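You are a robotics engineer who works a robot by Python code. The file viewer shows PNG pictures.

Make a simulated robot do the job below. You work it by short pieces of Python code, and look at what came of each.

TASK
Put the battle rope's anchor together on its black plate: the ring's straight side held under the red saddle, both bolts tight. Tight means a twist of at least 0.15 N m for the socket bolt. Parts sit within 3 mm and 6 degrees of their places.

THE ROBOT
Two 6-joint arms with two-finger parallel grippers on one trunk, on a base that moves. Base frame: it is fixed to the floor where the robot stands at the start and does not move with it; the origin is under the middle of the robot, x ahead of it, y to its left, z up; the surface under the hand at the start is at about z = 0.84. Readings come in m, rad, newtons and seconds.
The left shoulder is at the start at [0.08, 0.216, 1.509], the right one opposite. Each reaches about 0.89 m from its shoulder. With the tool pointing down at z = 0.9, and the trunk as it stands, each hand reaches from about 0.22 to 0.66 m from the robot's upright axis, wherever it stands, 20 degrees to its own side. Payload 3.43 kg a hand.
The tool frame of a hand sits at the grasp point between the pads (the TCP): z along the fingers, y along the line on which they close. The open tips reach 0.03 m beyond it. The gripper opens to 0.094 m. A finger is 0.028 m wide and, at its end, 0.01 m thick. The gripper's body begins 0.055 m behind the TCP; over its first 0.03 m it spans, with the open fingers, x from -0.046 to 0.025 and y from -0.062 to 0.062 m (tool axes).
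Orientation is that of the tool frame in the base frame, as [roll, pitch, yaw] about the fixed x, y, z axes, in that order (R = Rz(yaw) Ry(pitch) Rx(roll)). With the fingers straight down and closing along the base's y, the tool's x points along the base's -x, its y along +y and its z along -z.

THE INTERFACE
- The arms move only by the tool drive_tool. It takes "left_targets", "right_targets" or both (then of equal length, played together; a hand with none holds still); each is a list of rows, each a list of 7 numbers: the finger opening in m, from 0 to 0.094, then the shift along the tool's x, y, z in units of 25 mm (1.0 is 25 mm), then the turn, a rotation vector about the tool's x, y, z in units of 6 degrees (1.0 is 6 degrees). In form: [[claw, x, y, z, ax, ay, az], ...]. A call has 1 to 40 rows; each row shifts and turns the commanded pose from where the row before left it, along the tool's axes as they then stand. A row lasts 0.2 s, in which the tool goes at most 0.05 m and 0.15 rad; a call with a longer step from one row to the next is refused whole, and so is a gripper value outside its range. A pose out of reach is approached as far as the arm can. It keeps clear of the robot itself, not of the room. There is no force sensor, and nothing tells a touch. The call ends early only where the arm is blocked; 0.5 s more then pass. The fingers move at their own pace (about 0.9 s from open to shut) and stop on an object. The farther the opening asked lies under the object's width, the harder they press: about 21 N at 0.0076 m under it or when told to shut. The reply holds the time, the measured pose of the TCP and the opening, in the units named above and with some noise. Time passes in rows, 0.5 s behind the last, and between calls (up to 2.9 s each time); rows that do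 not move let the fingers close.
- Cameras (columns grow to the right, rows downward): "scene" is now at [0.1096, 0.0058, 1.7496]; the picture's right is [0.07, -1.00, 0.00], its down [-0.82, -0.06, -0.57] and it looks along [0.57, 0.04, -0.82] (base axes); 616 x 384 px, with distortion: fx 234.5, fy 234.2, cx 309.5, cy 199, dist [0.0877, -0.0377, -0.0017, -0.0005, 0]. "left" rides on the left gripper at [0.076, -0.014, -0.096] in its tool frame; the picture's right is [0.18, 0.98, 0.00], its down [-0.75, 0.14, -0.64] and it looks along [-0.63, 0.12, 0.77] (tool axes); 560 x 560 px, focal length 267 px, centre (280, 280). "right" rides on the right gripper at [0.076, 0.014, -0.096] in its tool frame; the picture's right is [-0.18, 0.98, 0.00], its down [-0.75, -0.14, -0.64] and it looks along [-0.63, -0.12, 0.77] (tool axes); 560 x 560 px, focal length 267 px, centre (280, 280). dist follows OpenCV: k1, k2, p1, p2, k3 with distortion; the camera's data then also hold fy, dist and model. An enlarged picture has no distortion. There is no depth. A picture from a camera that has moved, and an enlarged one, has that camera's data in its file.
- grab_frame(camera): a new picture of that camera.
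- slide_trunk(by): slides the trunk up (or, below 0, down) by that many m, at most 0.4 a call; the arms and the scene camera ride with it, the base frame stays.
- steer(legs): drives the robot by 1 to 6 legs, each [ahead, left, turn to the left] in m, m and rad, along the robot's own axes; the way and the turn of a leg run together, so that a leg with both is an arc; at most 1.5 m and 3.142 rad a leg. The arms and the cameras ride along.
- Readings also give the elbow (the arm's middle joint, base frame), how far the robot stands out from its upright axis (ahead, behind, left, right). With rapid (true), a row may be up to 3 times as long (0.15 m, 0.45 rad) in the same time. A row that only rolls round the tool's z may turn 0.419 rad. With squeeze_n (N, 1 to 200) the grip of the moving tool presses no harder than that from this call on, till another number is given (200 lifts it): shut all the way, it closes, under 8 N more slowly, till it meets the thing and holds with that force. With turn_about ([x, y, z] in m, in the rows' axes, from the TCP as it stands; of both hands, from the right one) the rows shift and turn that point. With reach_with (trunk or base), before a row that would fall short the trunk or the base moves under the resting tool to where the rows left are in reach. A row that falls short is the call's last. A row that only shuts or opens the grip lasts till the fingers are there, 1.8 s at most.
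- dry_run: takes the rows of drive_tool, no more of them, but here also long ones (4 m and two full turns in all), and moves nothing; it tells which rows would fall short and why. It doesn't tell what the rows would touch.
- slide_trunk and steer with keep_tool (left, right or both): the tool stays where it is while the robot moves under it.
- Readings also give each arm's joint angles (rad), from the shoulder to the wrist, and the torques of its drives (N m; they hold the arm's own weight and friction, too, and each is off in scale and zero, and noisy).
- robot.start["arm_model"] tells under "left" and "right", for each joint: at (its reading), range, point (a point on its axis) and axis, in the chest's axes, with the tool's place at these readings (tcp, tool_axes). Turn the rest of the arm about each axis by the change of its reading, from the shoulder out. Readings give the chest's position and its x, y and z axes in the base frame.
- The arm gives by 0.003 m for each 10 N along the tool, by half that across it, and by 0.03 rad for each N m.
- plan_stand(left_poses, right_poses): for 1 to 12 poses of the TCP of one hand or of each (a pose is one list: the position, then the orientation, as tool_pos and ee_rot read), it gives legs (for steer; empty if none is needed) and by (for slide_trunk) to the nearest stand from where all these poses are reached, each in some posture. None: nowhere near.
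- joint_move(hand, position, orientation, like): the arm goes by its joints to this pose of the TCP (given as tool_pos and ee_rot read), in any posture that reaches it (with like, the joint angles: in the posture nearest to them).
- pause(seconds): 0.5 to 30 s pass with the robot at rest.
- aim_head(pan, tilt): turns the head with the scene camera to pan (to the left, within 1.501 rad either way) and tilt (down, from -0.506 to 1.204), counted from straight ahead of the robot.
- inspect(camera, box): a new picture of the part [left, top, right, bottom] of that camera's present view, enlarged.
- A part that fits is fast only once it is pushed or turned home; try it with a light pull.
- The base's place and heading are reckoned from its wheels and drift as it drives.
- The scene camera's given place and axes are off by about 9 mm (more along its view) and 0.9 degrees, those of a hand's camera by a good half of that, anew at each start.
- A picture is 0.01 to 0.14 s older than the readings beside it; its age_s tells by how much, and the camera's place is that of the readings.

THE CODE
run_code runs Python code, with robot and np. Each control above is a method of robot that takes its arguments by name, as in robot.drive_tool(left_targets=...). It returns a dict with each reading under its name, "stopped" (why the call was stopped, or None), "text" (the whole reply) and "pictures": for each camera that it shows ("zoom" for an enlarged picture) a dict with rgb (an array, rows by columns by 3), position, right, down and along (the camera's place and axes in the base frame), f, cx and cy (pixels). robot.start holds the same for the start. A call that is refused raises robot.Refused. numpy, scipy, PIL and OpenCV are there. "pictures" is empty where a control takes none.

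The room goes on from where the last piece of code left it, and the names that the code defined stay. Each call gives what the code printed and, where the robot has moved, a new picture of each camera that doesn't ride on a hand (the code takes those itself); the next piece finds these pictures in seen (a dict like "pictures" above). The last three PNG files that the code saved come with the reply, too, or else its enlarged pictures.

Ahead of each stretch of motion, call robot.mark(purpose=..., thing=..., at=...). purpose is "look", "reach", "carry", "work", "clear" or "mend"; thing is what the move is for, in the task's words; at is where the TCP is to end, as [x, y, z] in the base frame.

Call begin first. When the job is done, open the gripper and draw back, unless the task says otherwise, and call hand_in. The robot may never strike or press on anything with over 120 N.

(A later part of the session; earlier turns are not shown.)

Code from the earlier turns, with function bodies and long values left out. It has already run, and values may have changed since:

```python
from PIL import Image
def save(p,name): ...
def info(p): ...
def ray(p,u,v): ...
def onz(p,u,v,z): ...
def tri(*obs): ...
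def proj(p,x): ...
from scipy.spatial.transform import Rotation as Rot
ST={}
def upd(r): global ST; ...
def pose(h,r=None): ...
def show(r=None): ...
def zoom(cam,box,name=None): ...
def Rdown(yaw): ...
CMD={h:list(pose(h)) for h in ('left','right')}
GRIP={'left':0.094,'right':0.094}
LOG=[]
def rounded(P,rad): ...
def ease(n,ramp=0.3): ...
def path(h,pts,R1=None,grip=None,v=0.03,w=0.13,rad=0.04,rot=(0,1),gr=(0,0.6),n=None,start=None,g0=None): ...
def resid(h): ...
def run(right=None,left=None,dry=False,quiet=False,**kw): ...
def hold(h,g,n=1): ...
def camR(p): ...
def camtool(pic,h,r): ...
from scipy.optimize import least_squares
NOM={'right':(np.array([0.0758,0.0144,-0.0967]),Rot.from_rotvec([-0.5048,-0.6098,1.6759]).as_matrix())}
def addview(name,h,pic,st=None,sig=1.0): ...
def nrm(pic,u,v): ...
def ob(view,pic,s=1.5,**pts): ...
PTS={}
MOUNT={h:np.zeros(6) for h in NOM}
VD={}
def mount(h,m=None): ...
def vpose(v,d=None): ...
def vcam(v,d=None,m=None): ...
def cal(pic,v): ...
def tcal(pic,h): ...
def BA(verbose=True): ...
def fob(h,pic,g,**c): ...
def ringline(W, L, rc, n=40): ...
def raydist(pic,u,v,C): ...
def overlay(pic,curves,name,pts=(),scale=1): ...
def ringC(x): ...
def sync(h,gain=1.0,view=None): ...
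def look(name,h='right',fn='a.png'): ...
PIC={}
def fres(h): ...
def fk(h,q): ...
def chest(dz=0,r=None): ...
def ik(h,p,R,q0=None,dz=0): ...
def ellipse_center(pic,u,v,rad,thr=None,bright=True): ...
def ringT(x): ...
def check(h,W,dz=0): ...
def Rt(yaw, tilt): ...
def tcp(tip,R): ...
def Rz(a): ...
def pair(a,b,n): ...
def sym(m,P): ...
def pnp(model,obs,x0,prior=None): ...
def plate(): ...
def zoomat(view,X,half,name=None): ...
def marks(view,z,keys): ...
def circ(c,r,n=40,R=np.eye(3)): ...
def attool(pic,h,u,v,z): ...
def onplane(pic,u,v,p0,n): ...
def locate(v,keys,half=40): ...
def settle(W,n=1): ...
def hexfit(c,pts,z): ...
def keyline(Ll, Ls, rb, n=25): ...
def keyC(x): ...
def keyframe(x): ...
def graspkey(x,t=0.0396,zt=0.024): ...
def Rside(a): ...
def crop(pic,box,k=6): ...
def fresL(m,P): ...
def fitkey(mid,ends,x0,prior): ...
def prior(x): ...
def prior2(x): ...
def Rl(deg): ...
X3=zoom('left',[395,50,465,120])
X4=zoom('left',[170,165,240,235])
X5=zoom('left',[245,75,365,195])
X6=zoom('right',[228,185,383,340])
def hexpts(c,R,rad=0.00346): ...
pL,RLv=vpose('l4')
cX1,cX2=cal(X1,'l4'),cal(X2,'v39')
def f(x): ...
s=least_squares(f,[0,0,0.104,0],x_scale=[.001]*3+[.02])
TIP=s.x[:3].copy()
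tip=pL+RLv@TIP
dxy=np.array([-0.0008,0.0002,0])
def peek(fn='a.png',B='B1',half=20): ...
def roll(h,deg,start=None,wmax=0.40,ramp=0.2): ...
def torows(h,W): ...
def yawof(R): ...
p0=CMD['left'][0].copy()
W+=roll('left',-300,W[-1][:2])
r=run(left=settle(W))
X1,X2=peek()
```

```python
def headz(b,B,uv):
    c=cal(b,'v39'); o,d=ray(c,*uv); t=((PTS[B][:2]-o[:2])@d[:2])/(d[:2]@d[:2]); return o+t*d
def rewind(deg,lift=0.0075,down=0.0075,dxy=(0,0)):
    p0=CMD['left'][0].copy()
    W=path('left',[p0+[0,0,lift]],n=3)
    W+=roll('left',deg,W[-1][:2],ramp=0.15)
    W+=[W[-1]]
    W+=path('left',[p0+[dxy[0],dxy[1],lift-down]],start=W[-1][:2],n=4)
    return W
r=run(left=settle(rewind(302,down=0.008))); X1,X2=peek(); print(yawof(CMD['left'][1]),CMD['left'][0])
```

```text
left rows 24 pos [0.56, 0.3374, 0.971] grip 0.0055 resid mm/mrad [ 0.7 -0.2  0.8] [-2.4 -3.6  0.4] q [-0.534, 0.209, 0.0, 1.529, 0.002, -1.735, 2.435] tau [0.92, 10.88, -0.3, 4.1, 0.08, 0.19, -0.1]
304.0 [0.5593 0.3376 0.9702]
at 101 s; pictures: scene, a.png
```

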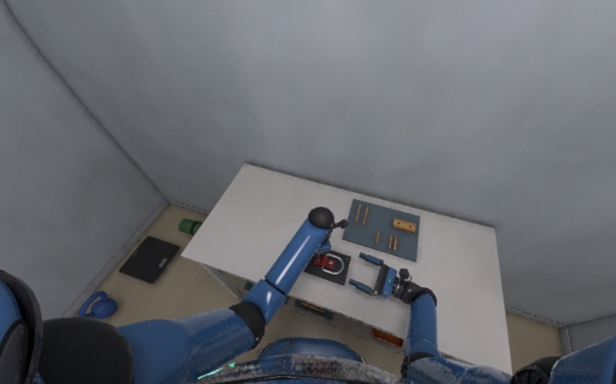

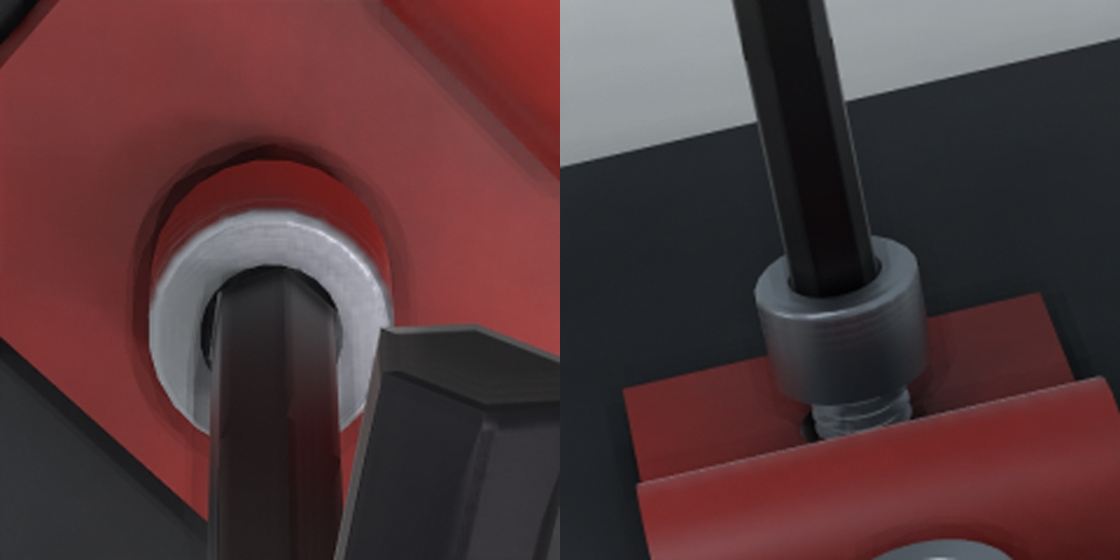

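```python
def stroke(deg=-302,dz=-0.0006):
    p0=CMD['left'][0].copy(); W=[(p0+[0,0,dz],CMD['left'][1],GRIP['left'])] if dz else []
    W+=roll('left',deg,W[-1][:2] if W else None)
    return run(left=W)
ims=[]
for i in range(3):
    r=stroke(); X1,X2=peek(); ims.append(X2['rgb'])
    if i<2:
        r=run(left=rewind(302,down=0.008)); 
        if resid('left')[0][2]>2.6: print('not in'); break
Image.fromarray(np.hstack(ims)).save('b.png')
```

```text
left rows 17 pos [0.5608, 0.3378, 0.9707] grip 0.0055 resid mm/mrad [1.5 0.2 1.1] [-3.6 -1.1  1.1] q [-0.532, 0.211, 0.0, 1.522, 0.003, -1.733, -2.836] tau [0.77, 11.25, -0.75, 4.15, -0.02, 0.04, -0.05]
left rows 23 pos [0.5603, 0.3375, 0.9708] grip 0.0055 resid mm/mrad [ 1.  -0.1  1.7] [-1.9 -0.8 -0.6] q [-0.532, 0.209, 0.0, 1.525, 0.003, -1.733, 2.435] tau [-0.12, 10.73, -0.81, 3.87, -0.16, -0.04, 0.02]
left rows 17 pos [0.5586, 0.337, 0.9705] grip 0.0055 resid mm/mrad [-0.7 -0.6  2. ] [ 0.7 -4.   5.1] q [-0.536, 0.209, 0.0, 1.524, 0.0, -1.73, -2.829] tau [-0.16, 10.39, -1.02, 4.28, 0.18, -0.21, 0.09]
left rows 23 pos [0.5594, 0.3369, 0.9741] grip 0.0055 resid mm/mrad [ 0.1 -0.7  6.1] [-3.5 -5.5  3.4] q [-0.536, 0.211, 0.0, 1.534, 0.002, -1.738, 2.44] tau [0.72, 7.14, -0.51, 1.32, 0.15, 0.25, 0.0]
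not in
at 119 s; pictures: scene, a.png, b.png
```

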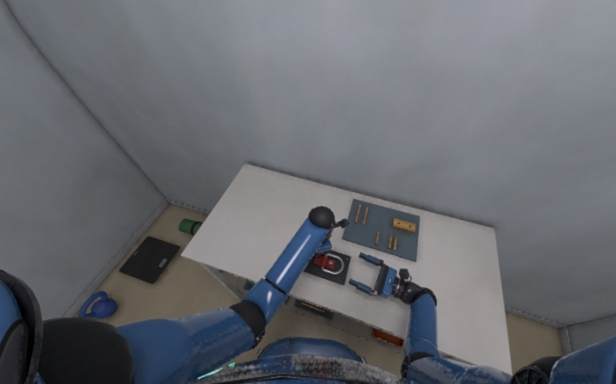

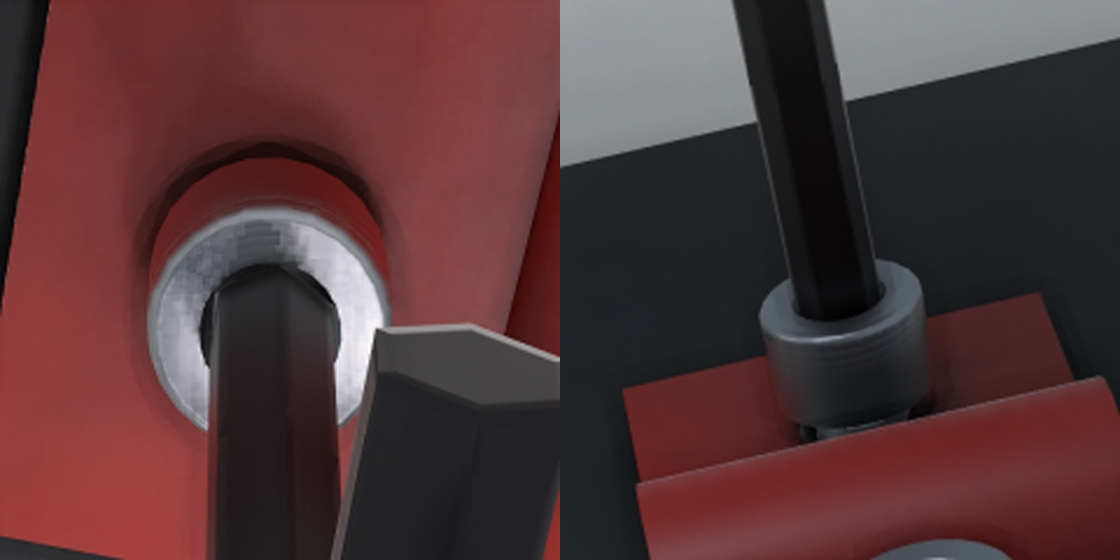

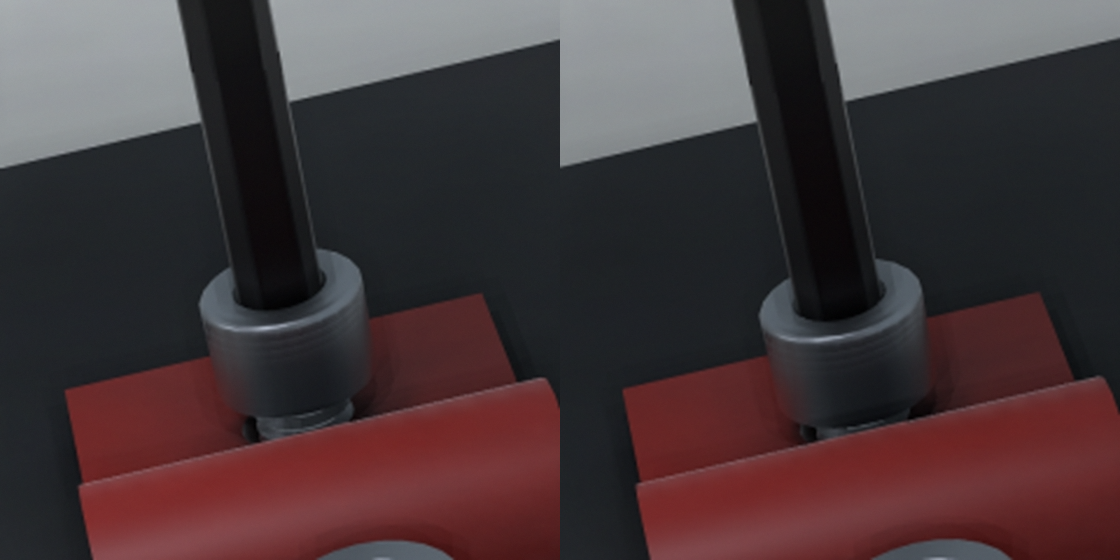

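```python
X1,X2=peek(); show()
look('l5','left',fn='b.png')
X7=zoom('left',[250,160,330,260],'c.png')
```

```text
t 119.1 stopped None
left [0.5594, 0.3369, 0.9741] [-3.139, -0.006, -0.974] 0.0055 q [-0.536, 0.211, 0.0, 1.534, 0.002, -1.738, 2.44] tau [0.72, 7.14, -0.51, 1.32, 0.15, 0.25, 0.0]
right [0.5459, 0.1717, 0.9318] [3.021, -1.567, 1.564] 0.0939 q [0.517, -0.003, 0.0, 0.962, 1.496, -1.674, 0.955] tau [-0.83, 8.28, -0.39, 5.54, 0.97, -0.59, 0.02]
base [0.1201, 0.2282, 0.266] chest [0.1218, 0.2241, 1.5067]
at 119 s; pictures: a.png, b.png, c.png
```

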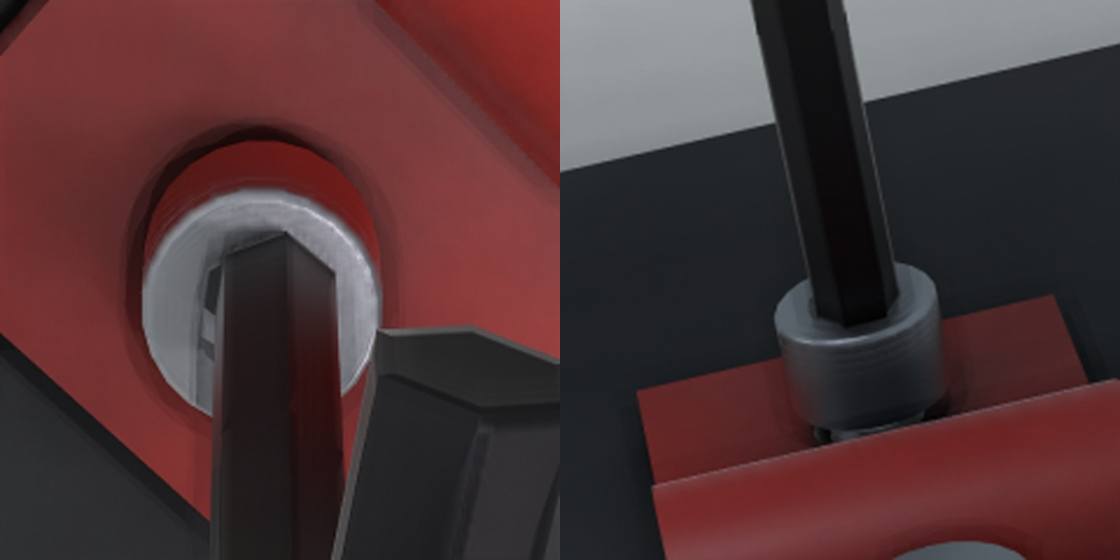

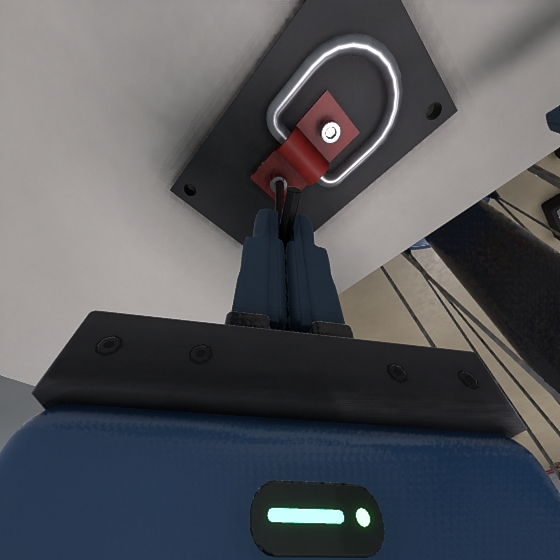

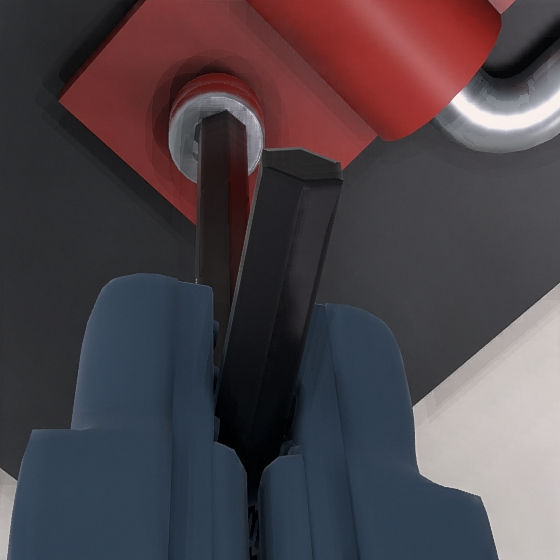

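```python
from scipy.ndimage import map_coordinates, gaussian_filter
def measure(B,hz,fn='a.png'):
    a,b=peek(fn,B); c=tcal(a,'left'); p,R=pose('left')
    zt=(p[2]+CMD['left'][0][2]+0.0003)/2-hz          # head top in tool z
    im=gaussian_filter(a['rgb'].astype(float),(1.2,1.2,0)); grey=np.minimum(im[...,1],im[...,2])
    x=np.array([0,0.]); 
    for it in range(3):
        P=[]
        for t in np.radians(np.arange(-110,111,5)):
            e=np.array([np.cos(t),np.sin(t),0]); rs=np.linspace(0.0046,0.0086 if it==0 else 0.0075,80); c0=np.r_[x,zt]
            if it: rs=np.linspace(0.0054,0.0074,60)
            uv=np.array([proj(c,c0+r_*e) for r_ in rs]); g=map_coordinates(grey,[uv[:,1]-.5,uv[:,0]-.5],order=1)
            if uv[:,0].max()>365 and uv[:,1].max()>318: continue
            dg=-np.gradient(g); k=dg.argmax(); P.append((c0+rs[k]*e)[:2])
        P=np.array(P); s=least_squares(lambda q:(np.linalg.norm(P-q,axis=1)-0.00635)*1000,x,loss='cauchy',f_scale=0.1,x_scale=0.001); x=s.x
    rms=np.median(np.abs(s.fun))
    # key tip: match its hexagon's outline
    def score(q):
        Hx=hexpts([q[0],q[1],TIP[2]],np.eye(3)); sc=0; top=np.array([TIP[0],TIP[1],0.02])-[q[0],q[1],TIP[2]]
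        segs=[(Hx[5],Hx[0],Hx[5]+Hx[0]-2*np.array([q[0],q[1],TIP[2]])),(Hx[0],Hx[1],Hx[0]+Hx[1]-2*np.array([q[0],q[1],TIP[2]])),(Hx[4],Hx[4]+0.03*top,np.array([0,-1.,0])),(Hx[1],Hx[1]+0.08*top,np.array([0,1.,0]))]
        for A_,B_,n_ in segs:
            n_=n_/np.linalg.norm(n_)*0.00022; T_=[A_+(B_-A_)*t for t in np.linspace(0.1,0.9,7)]
            o_=np.array([proj(c,t+n_) for t in T_]); i_=np.array([proj(c,t-n_) for t in T_])
            sc+=np.minimum(map_coordinates(grey,[o_[:,1]-.5,o_[:,0]-.5],order=1)-map_coordinates(grey,[i_[:,1]-.5,i_[:,0]-.5],order=1),30).sum()
        return sc
    gx=TIP[0]+np.arange(-8,8.1,1)*1e-4; gy=TIP[1]+np.arange(-8,8.1,1)*1e-4
    S=np.array([[score((u,v)) for v in gy] for u in gx]); i,j=np.unravel_index(S.argmax(),S.shape); tp=np.array([gx[i],gy[j]])
    off=R@np.r_[x-tp,0]
    overlay(c,[circ(np.r_[x,zt],0.00635),hexpts(np.r_[tp,TIP[2]],np.eye(3))],'tmp.png'); pair(dict(rgb=np.array(Image.open('tmp.png'))),b,fn)
    import os; os.remove('tmp.png')
    print('head in tool mm',np.round(x*1000,2),'fit',round(rms,2),'tip',np.round(tp*1000,2),'gap',round((zt-TIP[2])*1000,1),'world move mm',np.round(off[:2]*1000,2))
    return off*[1,1,0]
HZ={'B1':0.8691,'B2':0.8723}
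robot.mark(purpose='mend',thing='the first bolt',at=[0.5602,0.3374,0.976])
p0=CMD['left'][0].copy()
r=run(left=settle(path('left',[[p0[0],p0[1],0.9748],[p0[0],p0[1]+0.0009,0.9758]],n=4,rad=0.001)))
off=measure('B1',HZ['B1'])
```

```text
left rows 5 pos [0.5603, 0.3386, 0.9753] grip 0.0055 resid mm/mrad [ 1.   0.1 -0.5] [-2.4 -3.6  3.4] q [-0.532, 0.209, 0.0, 1.543, 0.002, -1.751, 2.436] tau [0.86, 12.02, -1.08, 4.68, 0.01, 0.1, 0.01]
head in tool mm [ 0.44 -0.05] fit 0.05 tip [-0.01  0.61] gap 1.7 world move mm [0.8  0.01]
at 120 s; pictures: scene, a.png
```

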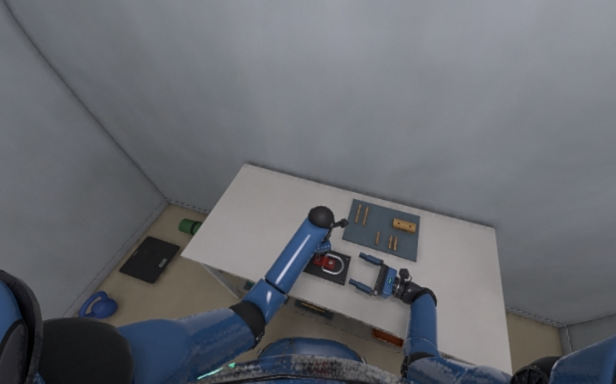

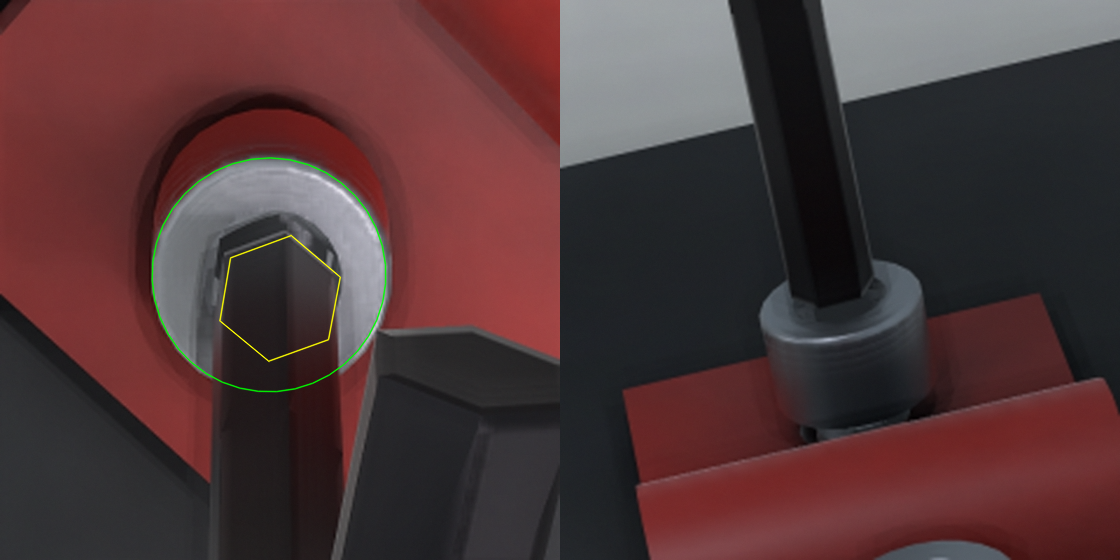

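```python
def insert(off,B,depth=0.0052):
    p0=CMD['left'][0].copy(); zt=HZ[B]+TIP[2]-depth; W=[]
    q=p0+off
    if np.linalg.norm(off)>0.0002: W=[(q,CMD['left'][1],0.0)]*2
    W+=path('left',[[q[0],q[1],zt]],start=(q,CMD['left'][1]),n=4)
    r=run(left=W); d=HZ[B]+TIP[2]-r['left_tool_pos'][2]; print('depth mm',round(d*1000,1)); return d
robot.mark(purpose='work',thing='the first bolt',at=[0.5602,0.3374,0.969])
d=insert(np.array([0.0007,0,0]),'B1'); X1,X2=peek()
```

```text
left rows 6 pos [0.5592, 0.3383, 0.9697] grip 0.0055 resid mm/mrad [-0.8 -0.2  0.9] [-1.6 -3.   1.4] q [-0.534, 0.208, 0.0, 1.527, 0.002, -1.73, 2.436] tau [0.72, 11.17, -0.71, 4.45, 0.06, 0.1, -0.01]
depth mm 4.3
at 122 s; pictures: scene, a.png
```

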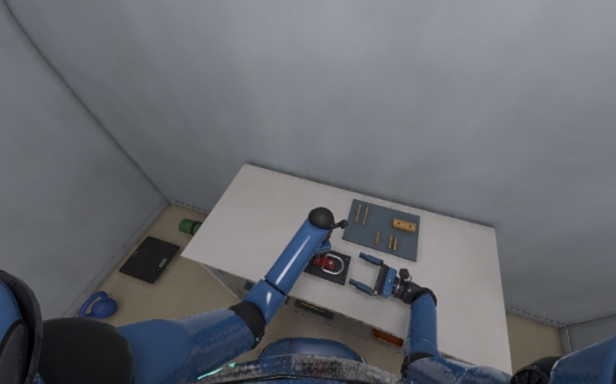

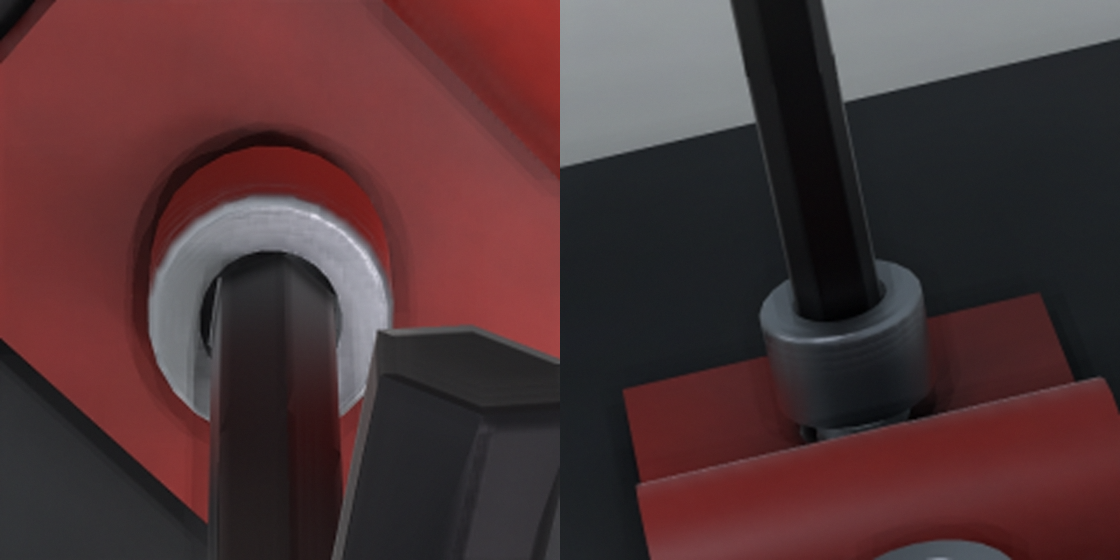

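```python
PITCH=0.00125
def turn(B,deg=-302,dz=-0.0008):
    r=stroke(deg,dz); HZ[B]-=PITCH*(abs(deg)-2)/360; return r
def windback(B,deg=302):
    p0=CMD['left'][0].copy(); zh=HZ[B]+TIP[2]+0.0022
    W=path('left',[[p0[0],p0[1],zh]],n=3); W+=roll('left',deg,W[-1][:2],ramp=0.15)
    return run(left=settle(W))
turn('B1'); windback('B1'); off=measure('B1',HZ['B1'],'a.png')
```

```text
left rows 17 pos [0.5611, 0.3372, 0.9719] grip 0.0055 resid mm/mrad [ 1.1 -1.3  3.9] [-1.7  1.9  6.1] q [-0.534, 0.213, 0.0, 1.518, 0.002, -1.731, -2.831] tau [1.31, 13.21, -0.74, 5.52, -0.03, 0.15, -0.07]
left rows 19 pos [0.56, 0.3391, 0.9776] grip 0.0055 resid mm/mrad [0.  0.6 2.5] [0.8 2.4 2.4] q [-0.534, 0.216, 0.0, 1.536, 0.0, -1.756, 2.436] tau [0.68, 11.85, -1.24, 4.9, -0.11, 0.15, -0.07]
head in tool mm [0.59 0.31] fit 0.04 tip [-1.01  0.41] gap 3.6 world move mm [ 0.98 -1.27]
at 130 s; pictures: scene, a.png
```

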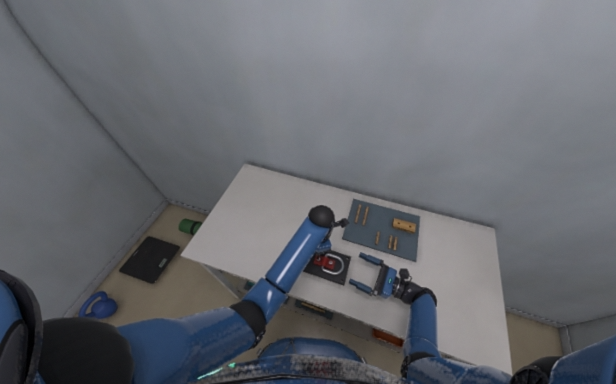

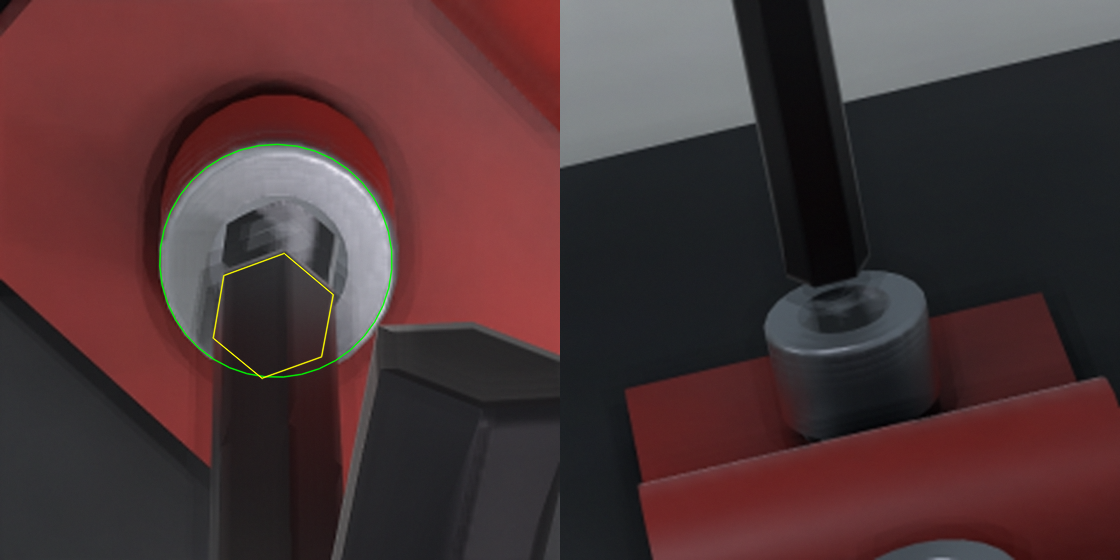

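```python
for l in LOG[-6:]:
    t=l[0]['text']; print(l[0]['time'],l[0]['left_tool_pos'],np.round(l[1]['left'][0],4),l[0]['chest position'],l[0]['left_joint angles'],l[0]['stopped'],[x for x in t.split('\n') if not x.startswith(('time','left_','right_','trunk travel','robot x','stands','chest','head pan'))])
    a,B,_=fk('left',l[0]['left_joint angles']); print('   fk',a)
```

```text
114.3 [0.5586, 0.337, 0.9705] [0.5593 0.3376 0.9685] [0.123, 0.2239, 1.5073] [-0.536, 0.209, 0.0, 1.524, 0.0, -1.73, -2.829] None ["left joints allow a turn about the tool's z of: [0.175, -5.76]"]
   fk [ 0.4506 -0.0046 -0.5368]
119.1 [0.5594, 0.3369, 0.9741] [0.5593 0.3376 0.968 ] [0.1218, 0.2241, 1.5067] [-0.536, 0.211, 0.0, 1.534, 0.002, -1.738, 2.44] None ["left joints allow a turn about the tool's z of: [5.411, -0.524]"]
   fk [ 0.4515 -0.0056 -0.5327]
120.2 [0.5603, 0.3386, 0.9753] [0.5593 0.3385 0.9758] [0.1224, 0.224, 1.5064] [-0.532, 0.209, 0.0, 1.543, 0.002, -1.751, 2.436] None ["left joints allow a turn about the tool's z of: [5.411, -0.524]"]
   fk [ 0.4506 -0.0031 -0.5307]
121.9 [0.5592, 0.3383, 0.9697] [0.56   0.3385 0.9688] [0.1226, 0.224, 1.5065] [-0.534, 0.208, 0.0, 1.527, 0.002, -1.73, 2.436] None ["left joints allow a turn about the tool's z of: [5.411, -0.524]"]
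   fk [ 0.4509 -0.0042 -0.5363]
126.3 [0.5611, 0.3372, 0.9719] [0.56   0.3385 0.968 ] [0.1227, 0.224, 1.5065] [-0.534, 0.213, 0.0, 1.518, 0.002, -1.731, -2.831] None ["left joints allow a turn about the tool's z of: [0.175, -5.76]"]
   fk [ 0.4515 -0.0046 -0.537 ]
130.2 [0.56, 0.3391, 0.9776] [0.56   0.3385 0.9751] [0.1224, 0.224, 1.5065] [-0.534, 0.216, 0.0, 1.536, 0.0, -1.756, 2.436] None ["left joints allow a turn about the tool's z of: [5.411, -0.524]"]
   fk [ 0.4516 -0.0042 -0.5299]
at 130 s; pictures: none, as the robot has not moved
```

```python
def zleft(pic=None):
    p,R=pose('left'); a,_,_=fk('left',ST['left_joint angles']); zs=[p[2],a[2]+1.5067+0.0001]
    if pic is not None: zs.append((pic['position']-R@NOM['left'][0])[2])
    return float(np.mean(zs))
src_measure=measure
def measure(B,hz,fn='a.png'):
    a,b=peek(fn,B); c=tcal(a,'left'); p,R=pose('left'); zt=zleft(a)-hz
    im=gaussian_filter(a['rgb'].astype(float),(1.2,1.2,0)); grey=np.minimum(im[...,1],im[...,2]); x=np.array([0,0.])
    for it in range(3):
        P=[]
        for t in np.radians(np.arange(-110,111,5)):
            e=np.array([np.cos(t),np.sin(t),0]); rs=np.linspace(0.0054,0.0074,60) if it else np.linspace(0.0046,0.0086,80); c0=np.r_[x,zt]
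            uv=np.array([proj(c,c0+r_*e) for r_ in rs]); g=map_coordinates(grey,[uv[:,1]-.5,uv[:,0]-.5],order=1)
            if uv[:,0].max()>365 and uv[:,1].max()>318: continue
            P.append((c0+rs[(-np.gradient(g)).argmax()]*e)[:2])
        P=np.array(P); s=least_squares(lambda q:(np.linalg.norm(P-q,axis=1)-0.00635)*1000,x,loss='cauchy',f_scale=0.1,x_scale=0.001); x=s.x
    def pr(X):
        d=X-c['position']; w=d@c['along']; return [c['cy']+c['f']*(d@c['down'])/w-.5,c['cx']+c['f']*(d@c['right'])/w-.5]
    def score(q):
        c0=np.array([q[0],q[1],TIP[2]]); Hx=hexpts(c0,np.eye(3),0.00352); top=np.array([0,0,0.02])-c0; sc=0
        for A_,B_,n_ in [(Hx[5],Hx[0],Hx[5]+Hx[0]-2*c0),(Hx[0],Hx[1],Hx[0]+Hx[1]-2*c0),(Hx[4],Hx[4]+0.03*top,np.array([0,-1.,0])),(Hx[1],Hx[1]+0.08*top,np.array([0,1.,0]))]:
            n_=n_/np.linalg.norm(n_)*0.00015; T_=A_+np.outer(np.linspace(0.1,0.9,7),B_-A_)
            sc+=np.minimum(map_coordinates(grey,pr(T_+n_),order=1)-map_coordinates(grey,pr(T_-n_),order=1),30).sum()
        return sc
    gx=np.arange(-16,16.1,1)*1e-4; gy=np.arange(-10,10.1,1)*1e-4
    S=np.array([[score((u,v)) for v in gy] for u in gx]); i,j=np.unravel_index(S.argmax(),S.shape); tp=np.array([gx[i],gy[j]])
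    off=R@np.r_[x-tp,0]; cen=R@np.r_[tp,0]
    overlay(c,[circ(np.r_[x,zt],0.00635),hexpts(np.r_[tp,TIP[2]],np.eye(3),0.00352)],fn); pair(dict(rgb=np.array(Image.open(fn))),b,fn)
    print('head in tool mm',np.round(x*1000,2),'fit',round(np.median(np.abs(s.fun)),2),'tip',np.round(tp*1000,2),'gap',round((zt-TIP[2])*1000,1),'world move mm',np.round(off[:2]*1000,2))
    return off*[1,1,0],cen*[1,1,0]
def insert(off,B,depth=0.0055):
    p0=CMD['left'][0].copy(); zt=HZ[B]+TIP[2]-depth; W=[]; q=p0+off
    if np.linalg.norm(off)>0.0002: W=[(q+[0,0,-0.0003],CMD['left'][1],0.0),(q+[0,0,-0.0006],CMD['left'][1],0.0)]; q=W[-1][0]
    W+=path('left',[[q[0],q[1],zt]],start=(q,CMD['left'][1]),n=4)
    r=run(left=W); d=HZ[B]+TIP[2]-zleft(); print('depth mm',round(d*1000,1)); return d
def turn(B,deg=-302,cen=np.zeros(3),dz=-0.0008):
    p0=CMD['left'][0].copy(); W=[(p0+cen+[0,0,dz],CMD['left'][1],0.0)]
    W+=roll('left',deg,W[-1][:2]); r=run(left=W); HZ[B]-=PITCH*(abs(deg)-2)/360; print('depth after',round((HZ[B]+TIP[2]-zleft())*1000,1)); return r
off,cen=measure('B1',HZ['B1'],'b.png')
d=insert(off,'B1'); X1,X2=peek()
```

```text
head in tool mm [0.28 0.37] fit 0.06 tip [-1.   0.5] gap 4.6 world move mm [ 0.82 -0.98]
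left rows 6 pos [0.5618, 0.3363, 0.973] grip 0.0055 resid mm/mrad [ 1.  -1.2  5.6] [-1.5  2.1  0.4] q [-0.536, 0.222, 0.0, 1.515, 0.0, -1.74, 2.435] tau [0.26, 8.96, -0.81, 2.65, -0.01, 0.61, 0.04]
depth mm 0.1
at 132 s; pictures: scene, b.png, a.png
```

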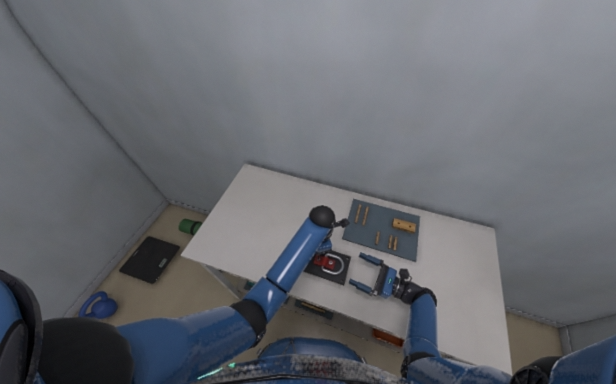

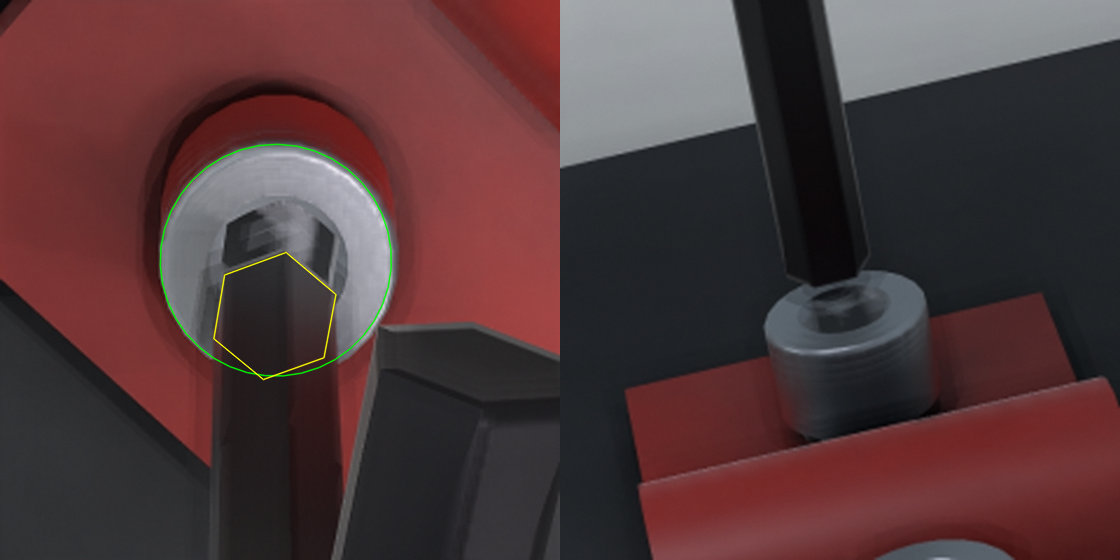

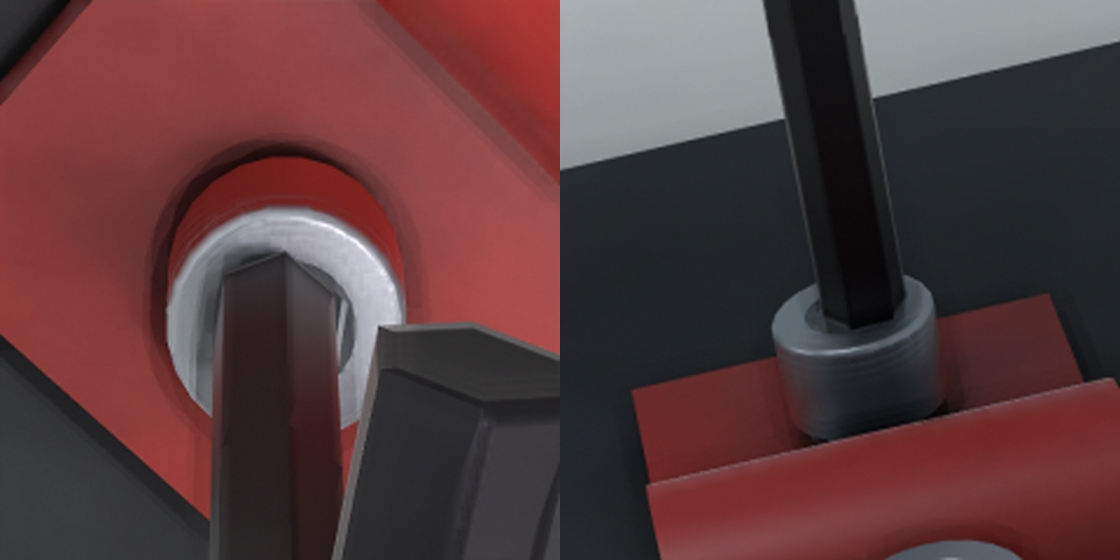

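```python
robot.mark(purpose='mend',thing='the first bolt',at=[0.5602,0.3374,0.969])
p0=CMD['left'][0].copy(); print(p0)
W=path('left',[[p0[0],p0[1],0.9715],[p0[0]-0.0007,p0[1],0.9718]],n=4,rad=0.0005)
r=run(left=settle(W)); off,cen=measure('B1',HZ['B1'])
```

```text
[0.5608 0.3375 0.9674]
left rows 5 pos [0.5596, 0.3377, 0.9744] grip 0.0055 resid mm/mrad [-0.5  0.2  2.6] [-1.7  0.8  0.4] q [-0.534, 0.213, 0.0, 1.532, 0.002, -1.745, 2.435] tau [1.07, 11.18, -1.01, 4.46, -0.04, 0.11, 0.0]
head in tool mm [-1.12  0.21] fit 0.04 tip [-0.3  0.8] gap 1.4 world move mm [0.03 1.01]
at 133 s; pictures: scene, a.png
```

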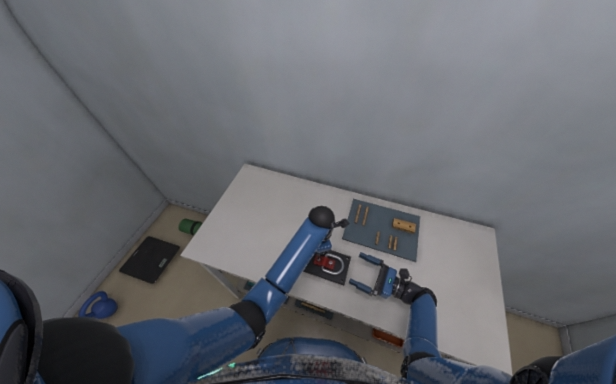

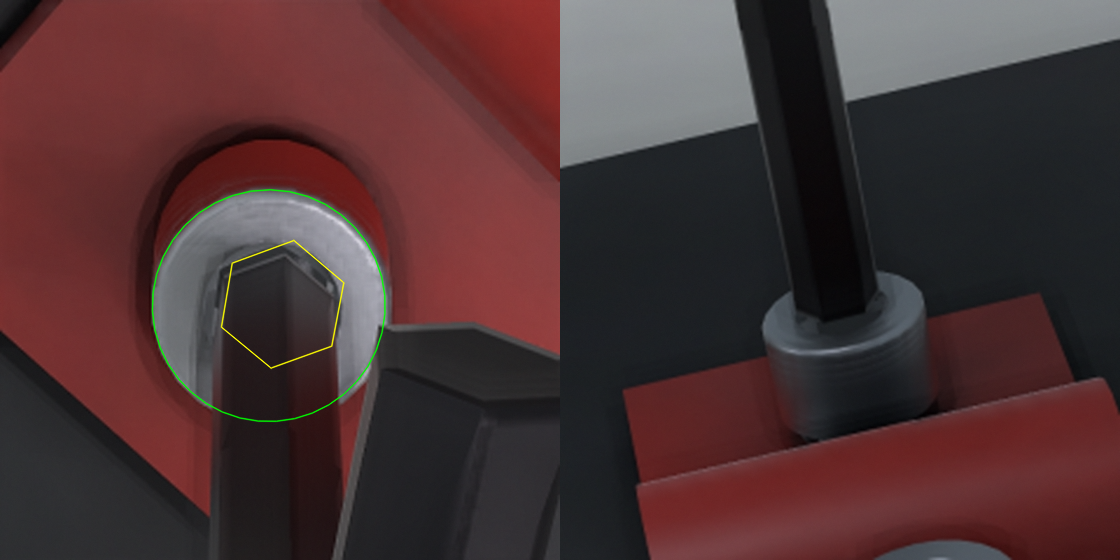

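```python
CMD['left'][0][2]+=0.0022
d=insert(np.array([-0.0001,0.0001,0]),'B1',depth=0.0052); X1,X2=peek()
```

```text
left rows 4 pos [0.5609, 0.3369, 0.968] grip 0.0055 resid mm/mrad [ 0.9 -0.7  0.3] [-0.5 -1.1  0.4] q [-0.534, 0.213, 0.0, 1.515, 0.002, -1.726, 2.435] tau [0.76, 9.27, -0.96, 4.34, -0.02, -0.07, 0.08]
depth mm 4.5
at 134 s; pictures: scene, a.png
```

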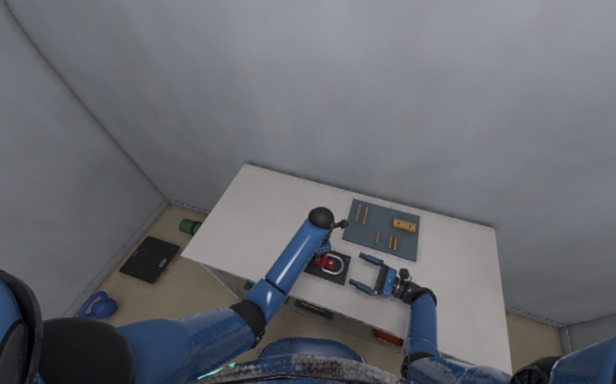

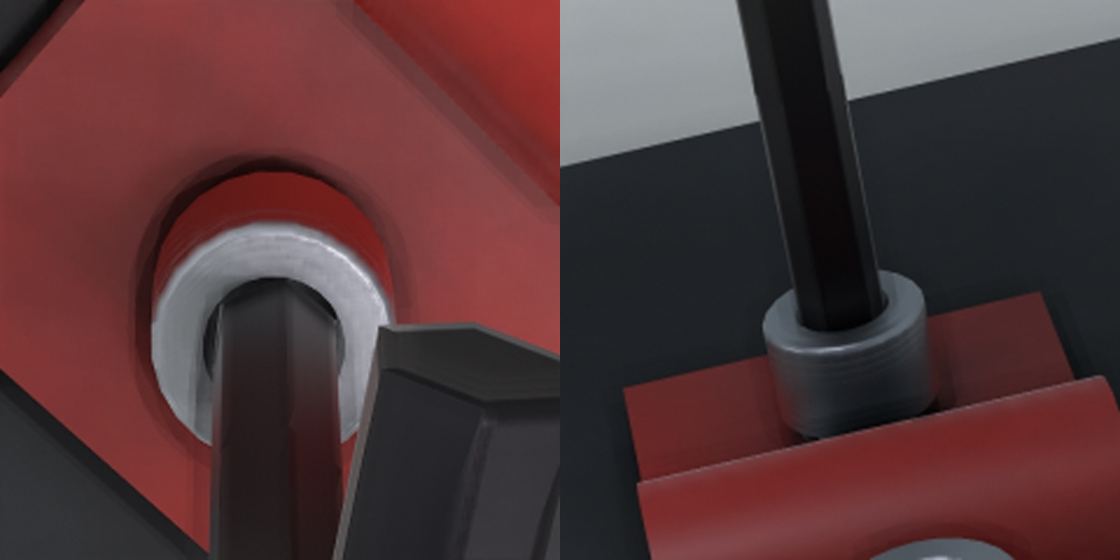

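```python
robot.mark(purpose='work',thing='the first bolt',at=[0.5602,0.3374,0.967])
r=turn('B1',cen=np.array([-0.0006,0.0003,0]),dz=-0.0006); X1,X2=peek('b.png')
p0=CMD['left'][0].copy(); print(p0,yawof(CMD['left'][1]))
H=np.array([0.5597,0.2876,HZ['B2']+TIP[2]+0.0012])
# lift, travel and wind back together, ending on a downward stroke
Wp=path('left',[[p0[0],p0[1],0.984],[H[0],H[1],0.984],H],n=3,rad=0.004)
C=rounded([p0,[p0[0],p0[1],0.984],[H[0],H[1],0.984]],0.004)
W=path('left',[[p0[0],p0[1],0.976]],n=2)
W+=path('left',[[p0[0],p0[1]-0.003,0.984],[H[0],H[1],0.984]],start=W[-1][:2],n=5,rad=0.005)
W+=roll('left',270-yawof(CMD['left'][1])+60*0,W[-1][:2],ramp=0.15)
W+=path('left',[H],start=W[-1][:2],n=3)
print(yawof(W[-1][1])); check('left',W)
for y in (270,330): print(y,ik('left',H,Rl(y),[-0.64,0.25,0,1.5,0,-1.75,2.5])[0])
```

```text
left rows 17 pos [0.5602, 0.3373, 0.9668] grip 0.0055 resid mm/mrad [ 0.8 -0.6 -0.3] [0.5 2.  3.1] q [-0.534, 0.211, 0.0, 1.513, 0.002, -1.726, -2.831] tau [1.71, 10.01, -0.79, 4.54, -0.01, -0.26, -0.11]
depth after 4.8
[0.5594 0.3379 0.9671] 2.0000000000002114
269.99999999999994
min margin (np.float64(0.165), 6, array([0.559, 0.338, 0.972])) end q [-0.64  0.26  0.    1.49  0.   -1.74  1.95]
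270 [-0.6425  0.256   0.      1.4864  0.0001 -1.7423  1.9494]
330 [-0.6424  0.2561  0.      1.4862  0.0001 -1.7422  2.9965]
at 138 s; pictures: scene, b.png
```

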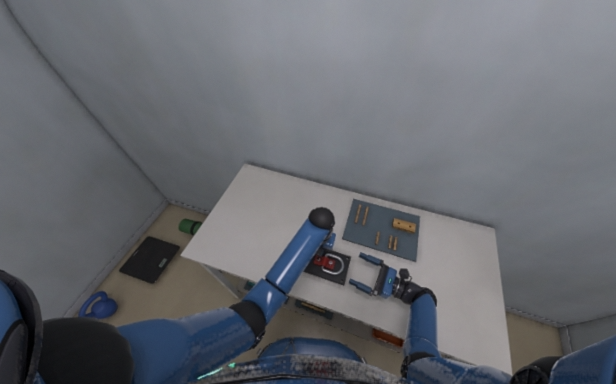

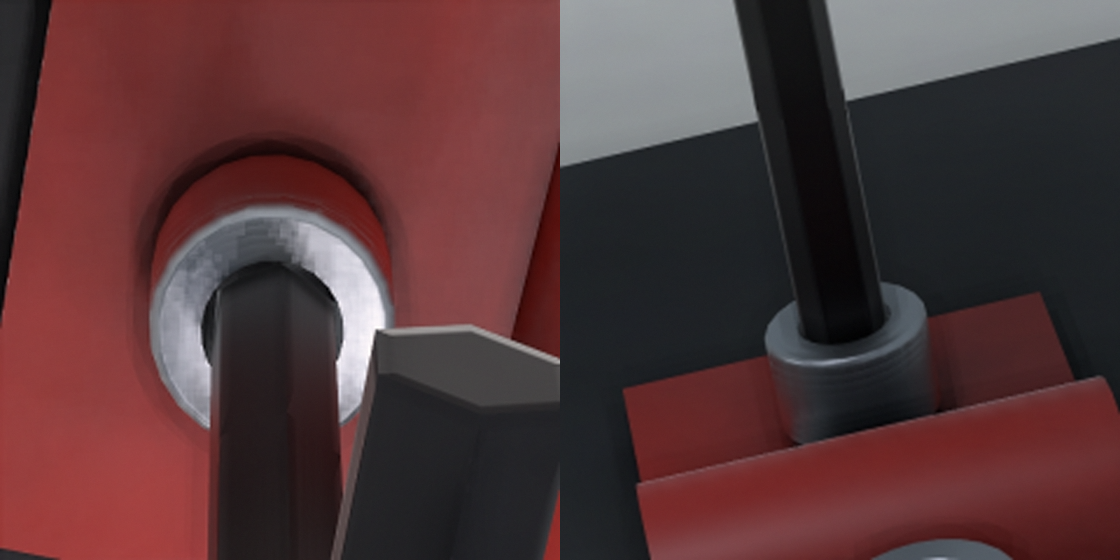

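```python
W=path('left',[[p0[0],p0[1],0.9785]],n=3); W+=[W[-1]]
Wr=roll('left',268,W[-1][:2],ramp=0.2); n=len(Wr)
Wt=path('left',[[p0[0],p0[1]-0.006,0.984],[H[0],H[1]+0.004,0.984],[H[0],H[1],0.982]],start=W[-1][:2],n=n,rad=0.005)
W+=[(a[0],b[1],0.0) for a,b in zip(Wt,Wr)]
W+=path('left',[H],start=W[-1][:2],n=2)
robot.mark(purpose='carry',thing='the hex key',at=H.tolist())
r=run(left=settle(W),rapid=True); print(yawof(CMD['left'][1])); off,cen=measure('B2',HZ['B2'])
X8=zoom('left',[258,160,302,204]); X9=zoom('right',[262,200,312,250]); pair(X8,X9,'b.png')
```

```text
left rows 21 pos [0.5615, 0.287, 0.9769] grip 0.0055 resid mm/mrad [ 1.8 -0.6 -1.5] [ 0.  -0.6  6.8] q [-0.642, 0.26, 0.0, 1.48, 0.0, -1.74, 1.957] tau [0.99, 12.07, -0.58, 5.49, -0.07, 0.13, -0.04]
270.0000000000002
head in tool mm [-0.16 -0.  ] fit 0.08 tip [0.3 0.7] gap 0.5 world move mm [0.7  0.46]
at 142 s; pictures: scene, a.png, b.png
```

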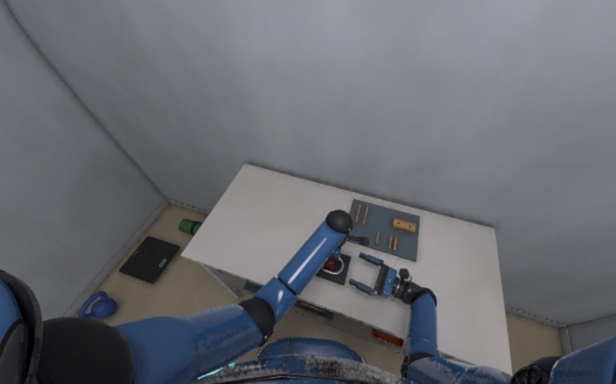

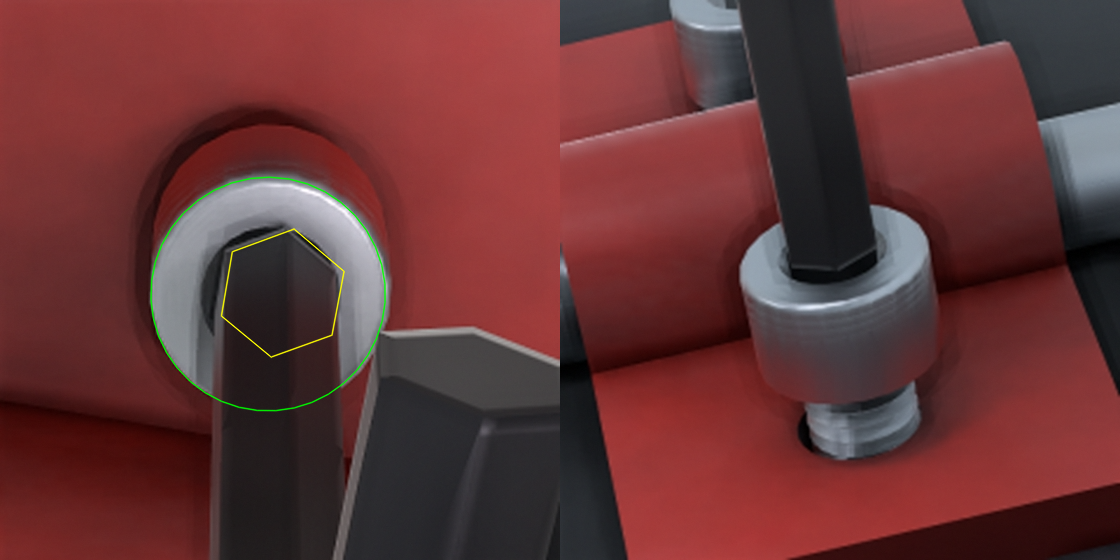

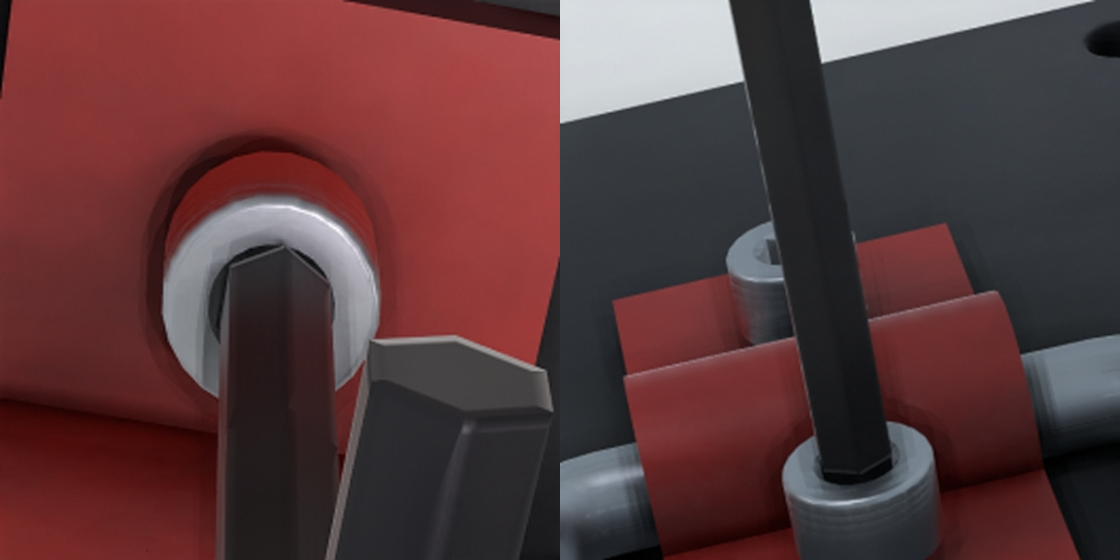

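```python
robot.mark(purpose='work',thing='the second bolt',at=[0.5604,0.2874,0.972])
p0=CMD['left'][0].copy()
r=run(left=path('left',[[p0[0]+0.0002,p0[1]+0.0002,HZ['B2']+TIP[2]-0.0052]],n=4)); print('depth',HZ['B2']+TIP[2]-zleft()); X1,X2=peek('a.png','B2')
```

```text
left rows 4 pos [0.5601, 0.2869, 0.976] grip 0.0055 resid mm/mrad [ 0.2 -0.9  4. ] [ 0.  -0.6  6.8] q [-0.642, 0.265, 0.0, 1.468, 0.0, -1.735, 1.955] tau [1.3, 8.6, -1.25, 1.96, 0.0, 0.52, -0.16]
depth 0.0007904283153636893
at 143 s; pictures: scene, a.png
```

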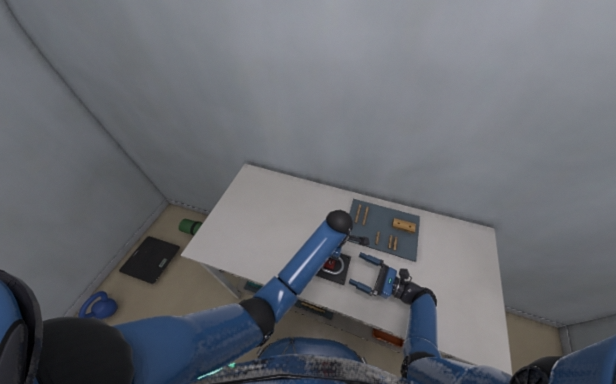

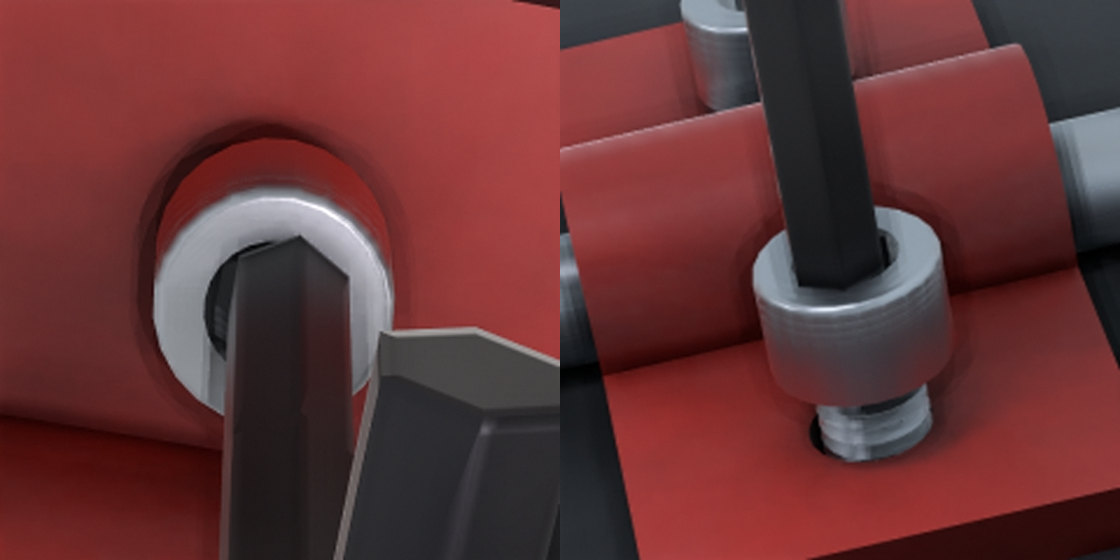

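```python
robot.mark(purpose='mend',thing='the second bolt',at=[0.5604,0.2874,0.972])
p0=CMD['left'][0].copy(); print(p0)
W=path('left',[[p0[0]+0.0003,p0[1]+0.0001,0.9752],[p0[0]+0.0009,p0[1]+0.0003,0.9754]],n=4,rad=0.0005)
r=run(left=settle(W)); off,cen=measure('B2',HZ['B2'])
```

```text
[0.5599 0.2878 0.972 ]
left rows 5 pos [0.5604, 0.2868, 0.976] grip 0.0055 resid mm/mrad [-0.4 -1.3  0.6] [-0.   1.6  6.8] q [-0.642, 0.264, 0.0, 1.471, 0.0, -1.737, 1.957] tau [0.55, 10.75, -0.74, 3.77, -0.08, 0.45, -0.02]
head in tool mm [-0.64  0.62] fit 0.07 tip [0.3 1. ] gap -0.4 world move mm [0.38 0.94]
at 144 s; pictures: scene, a.png
```

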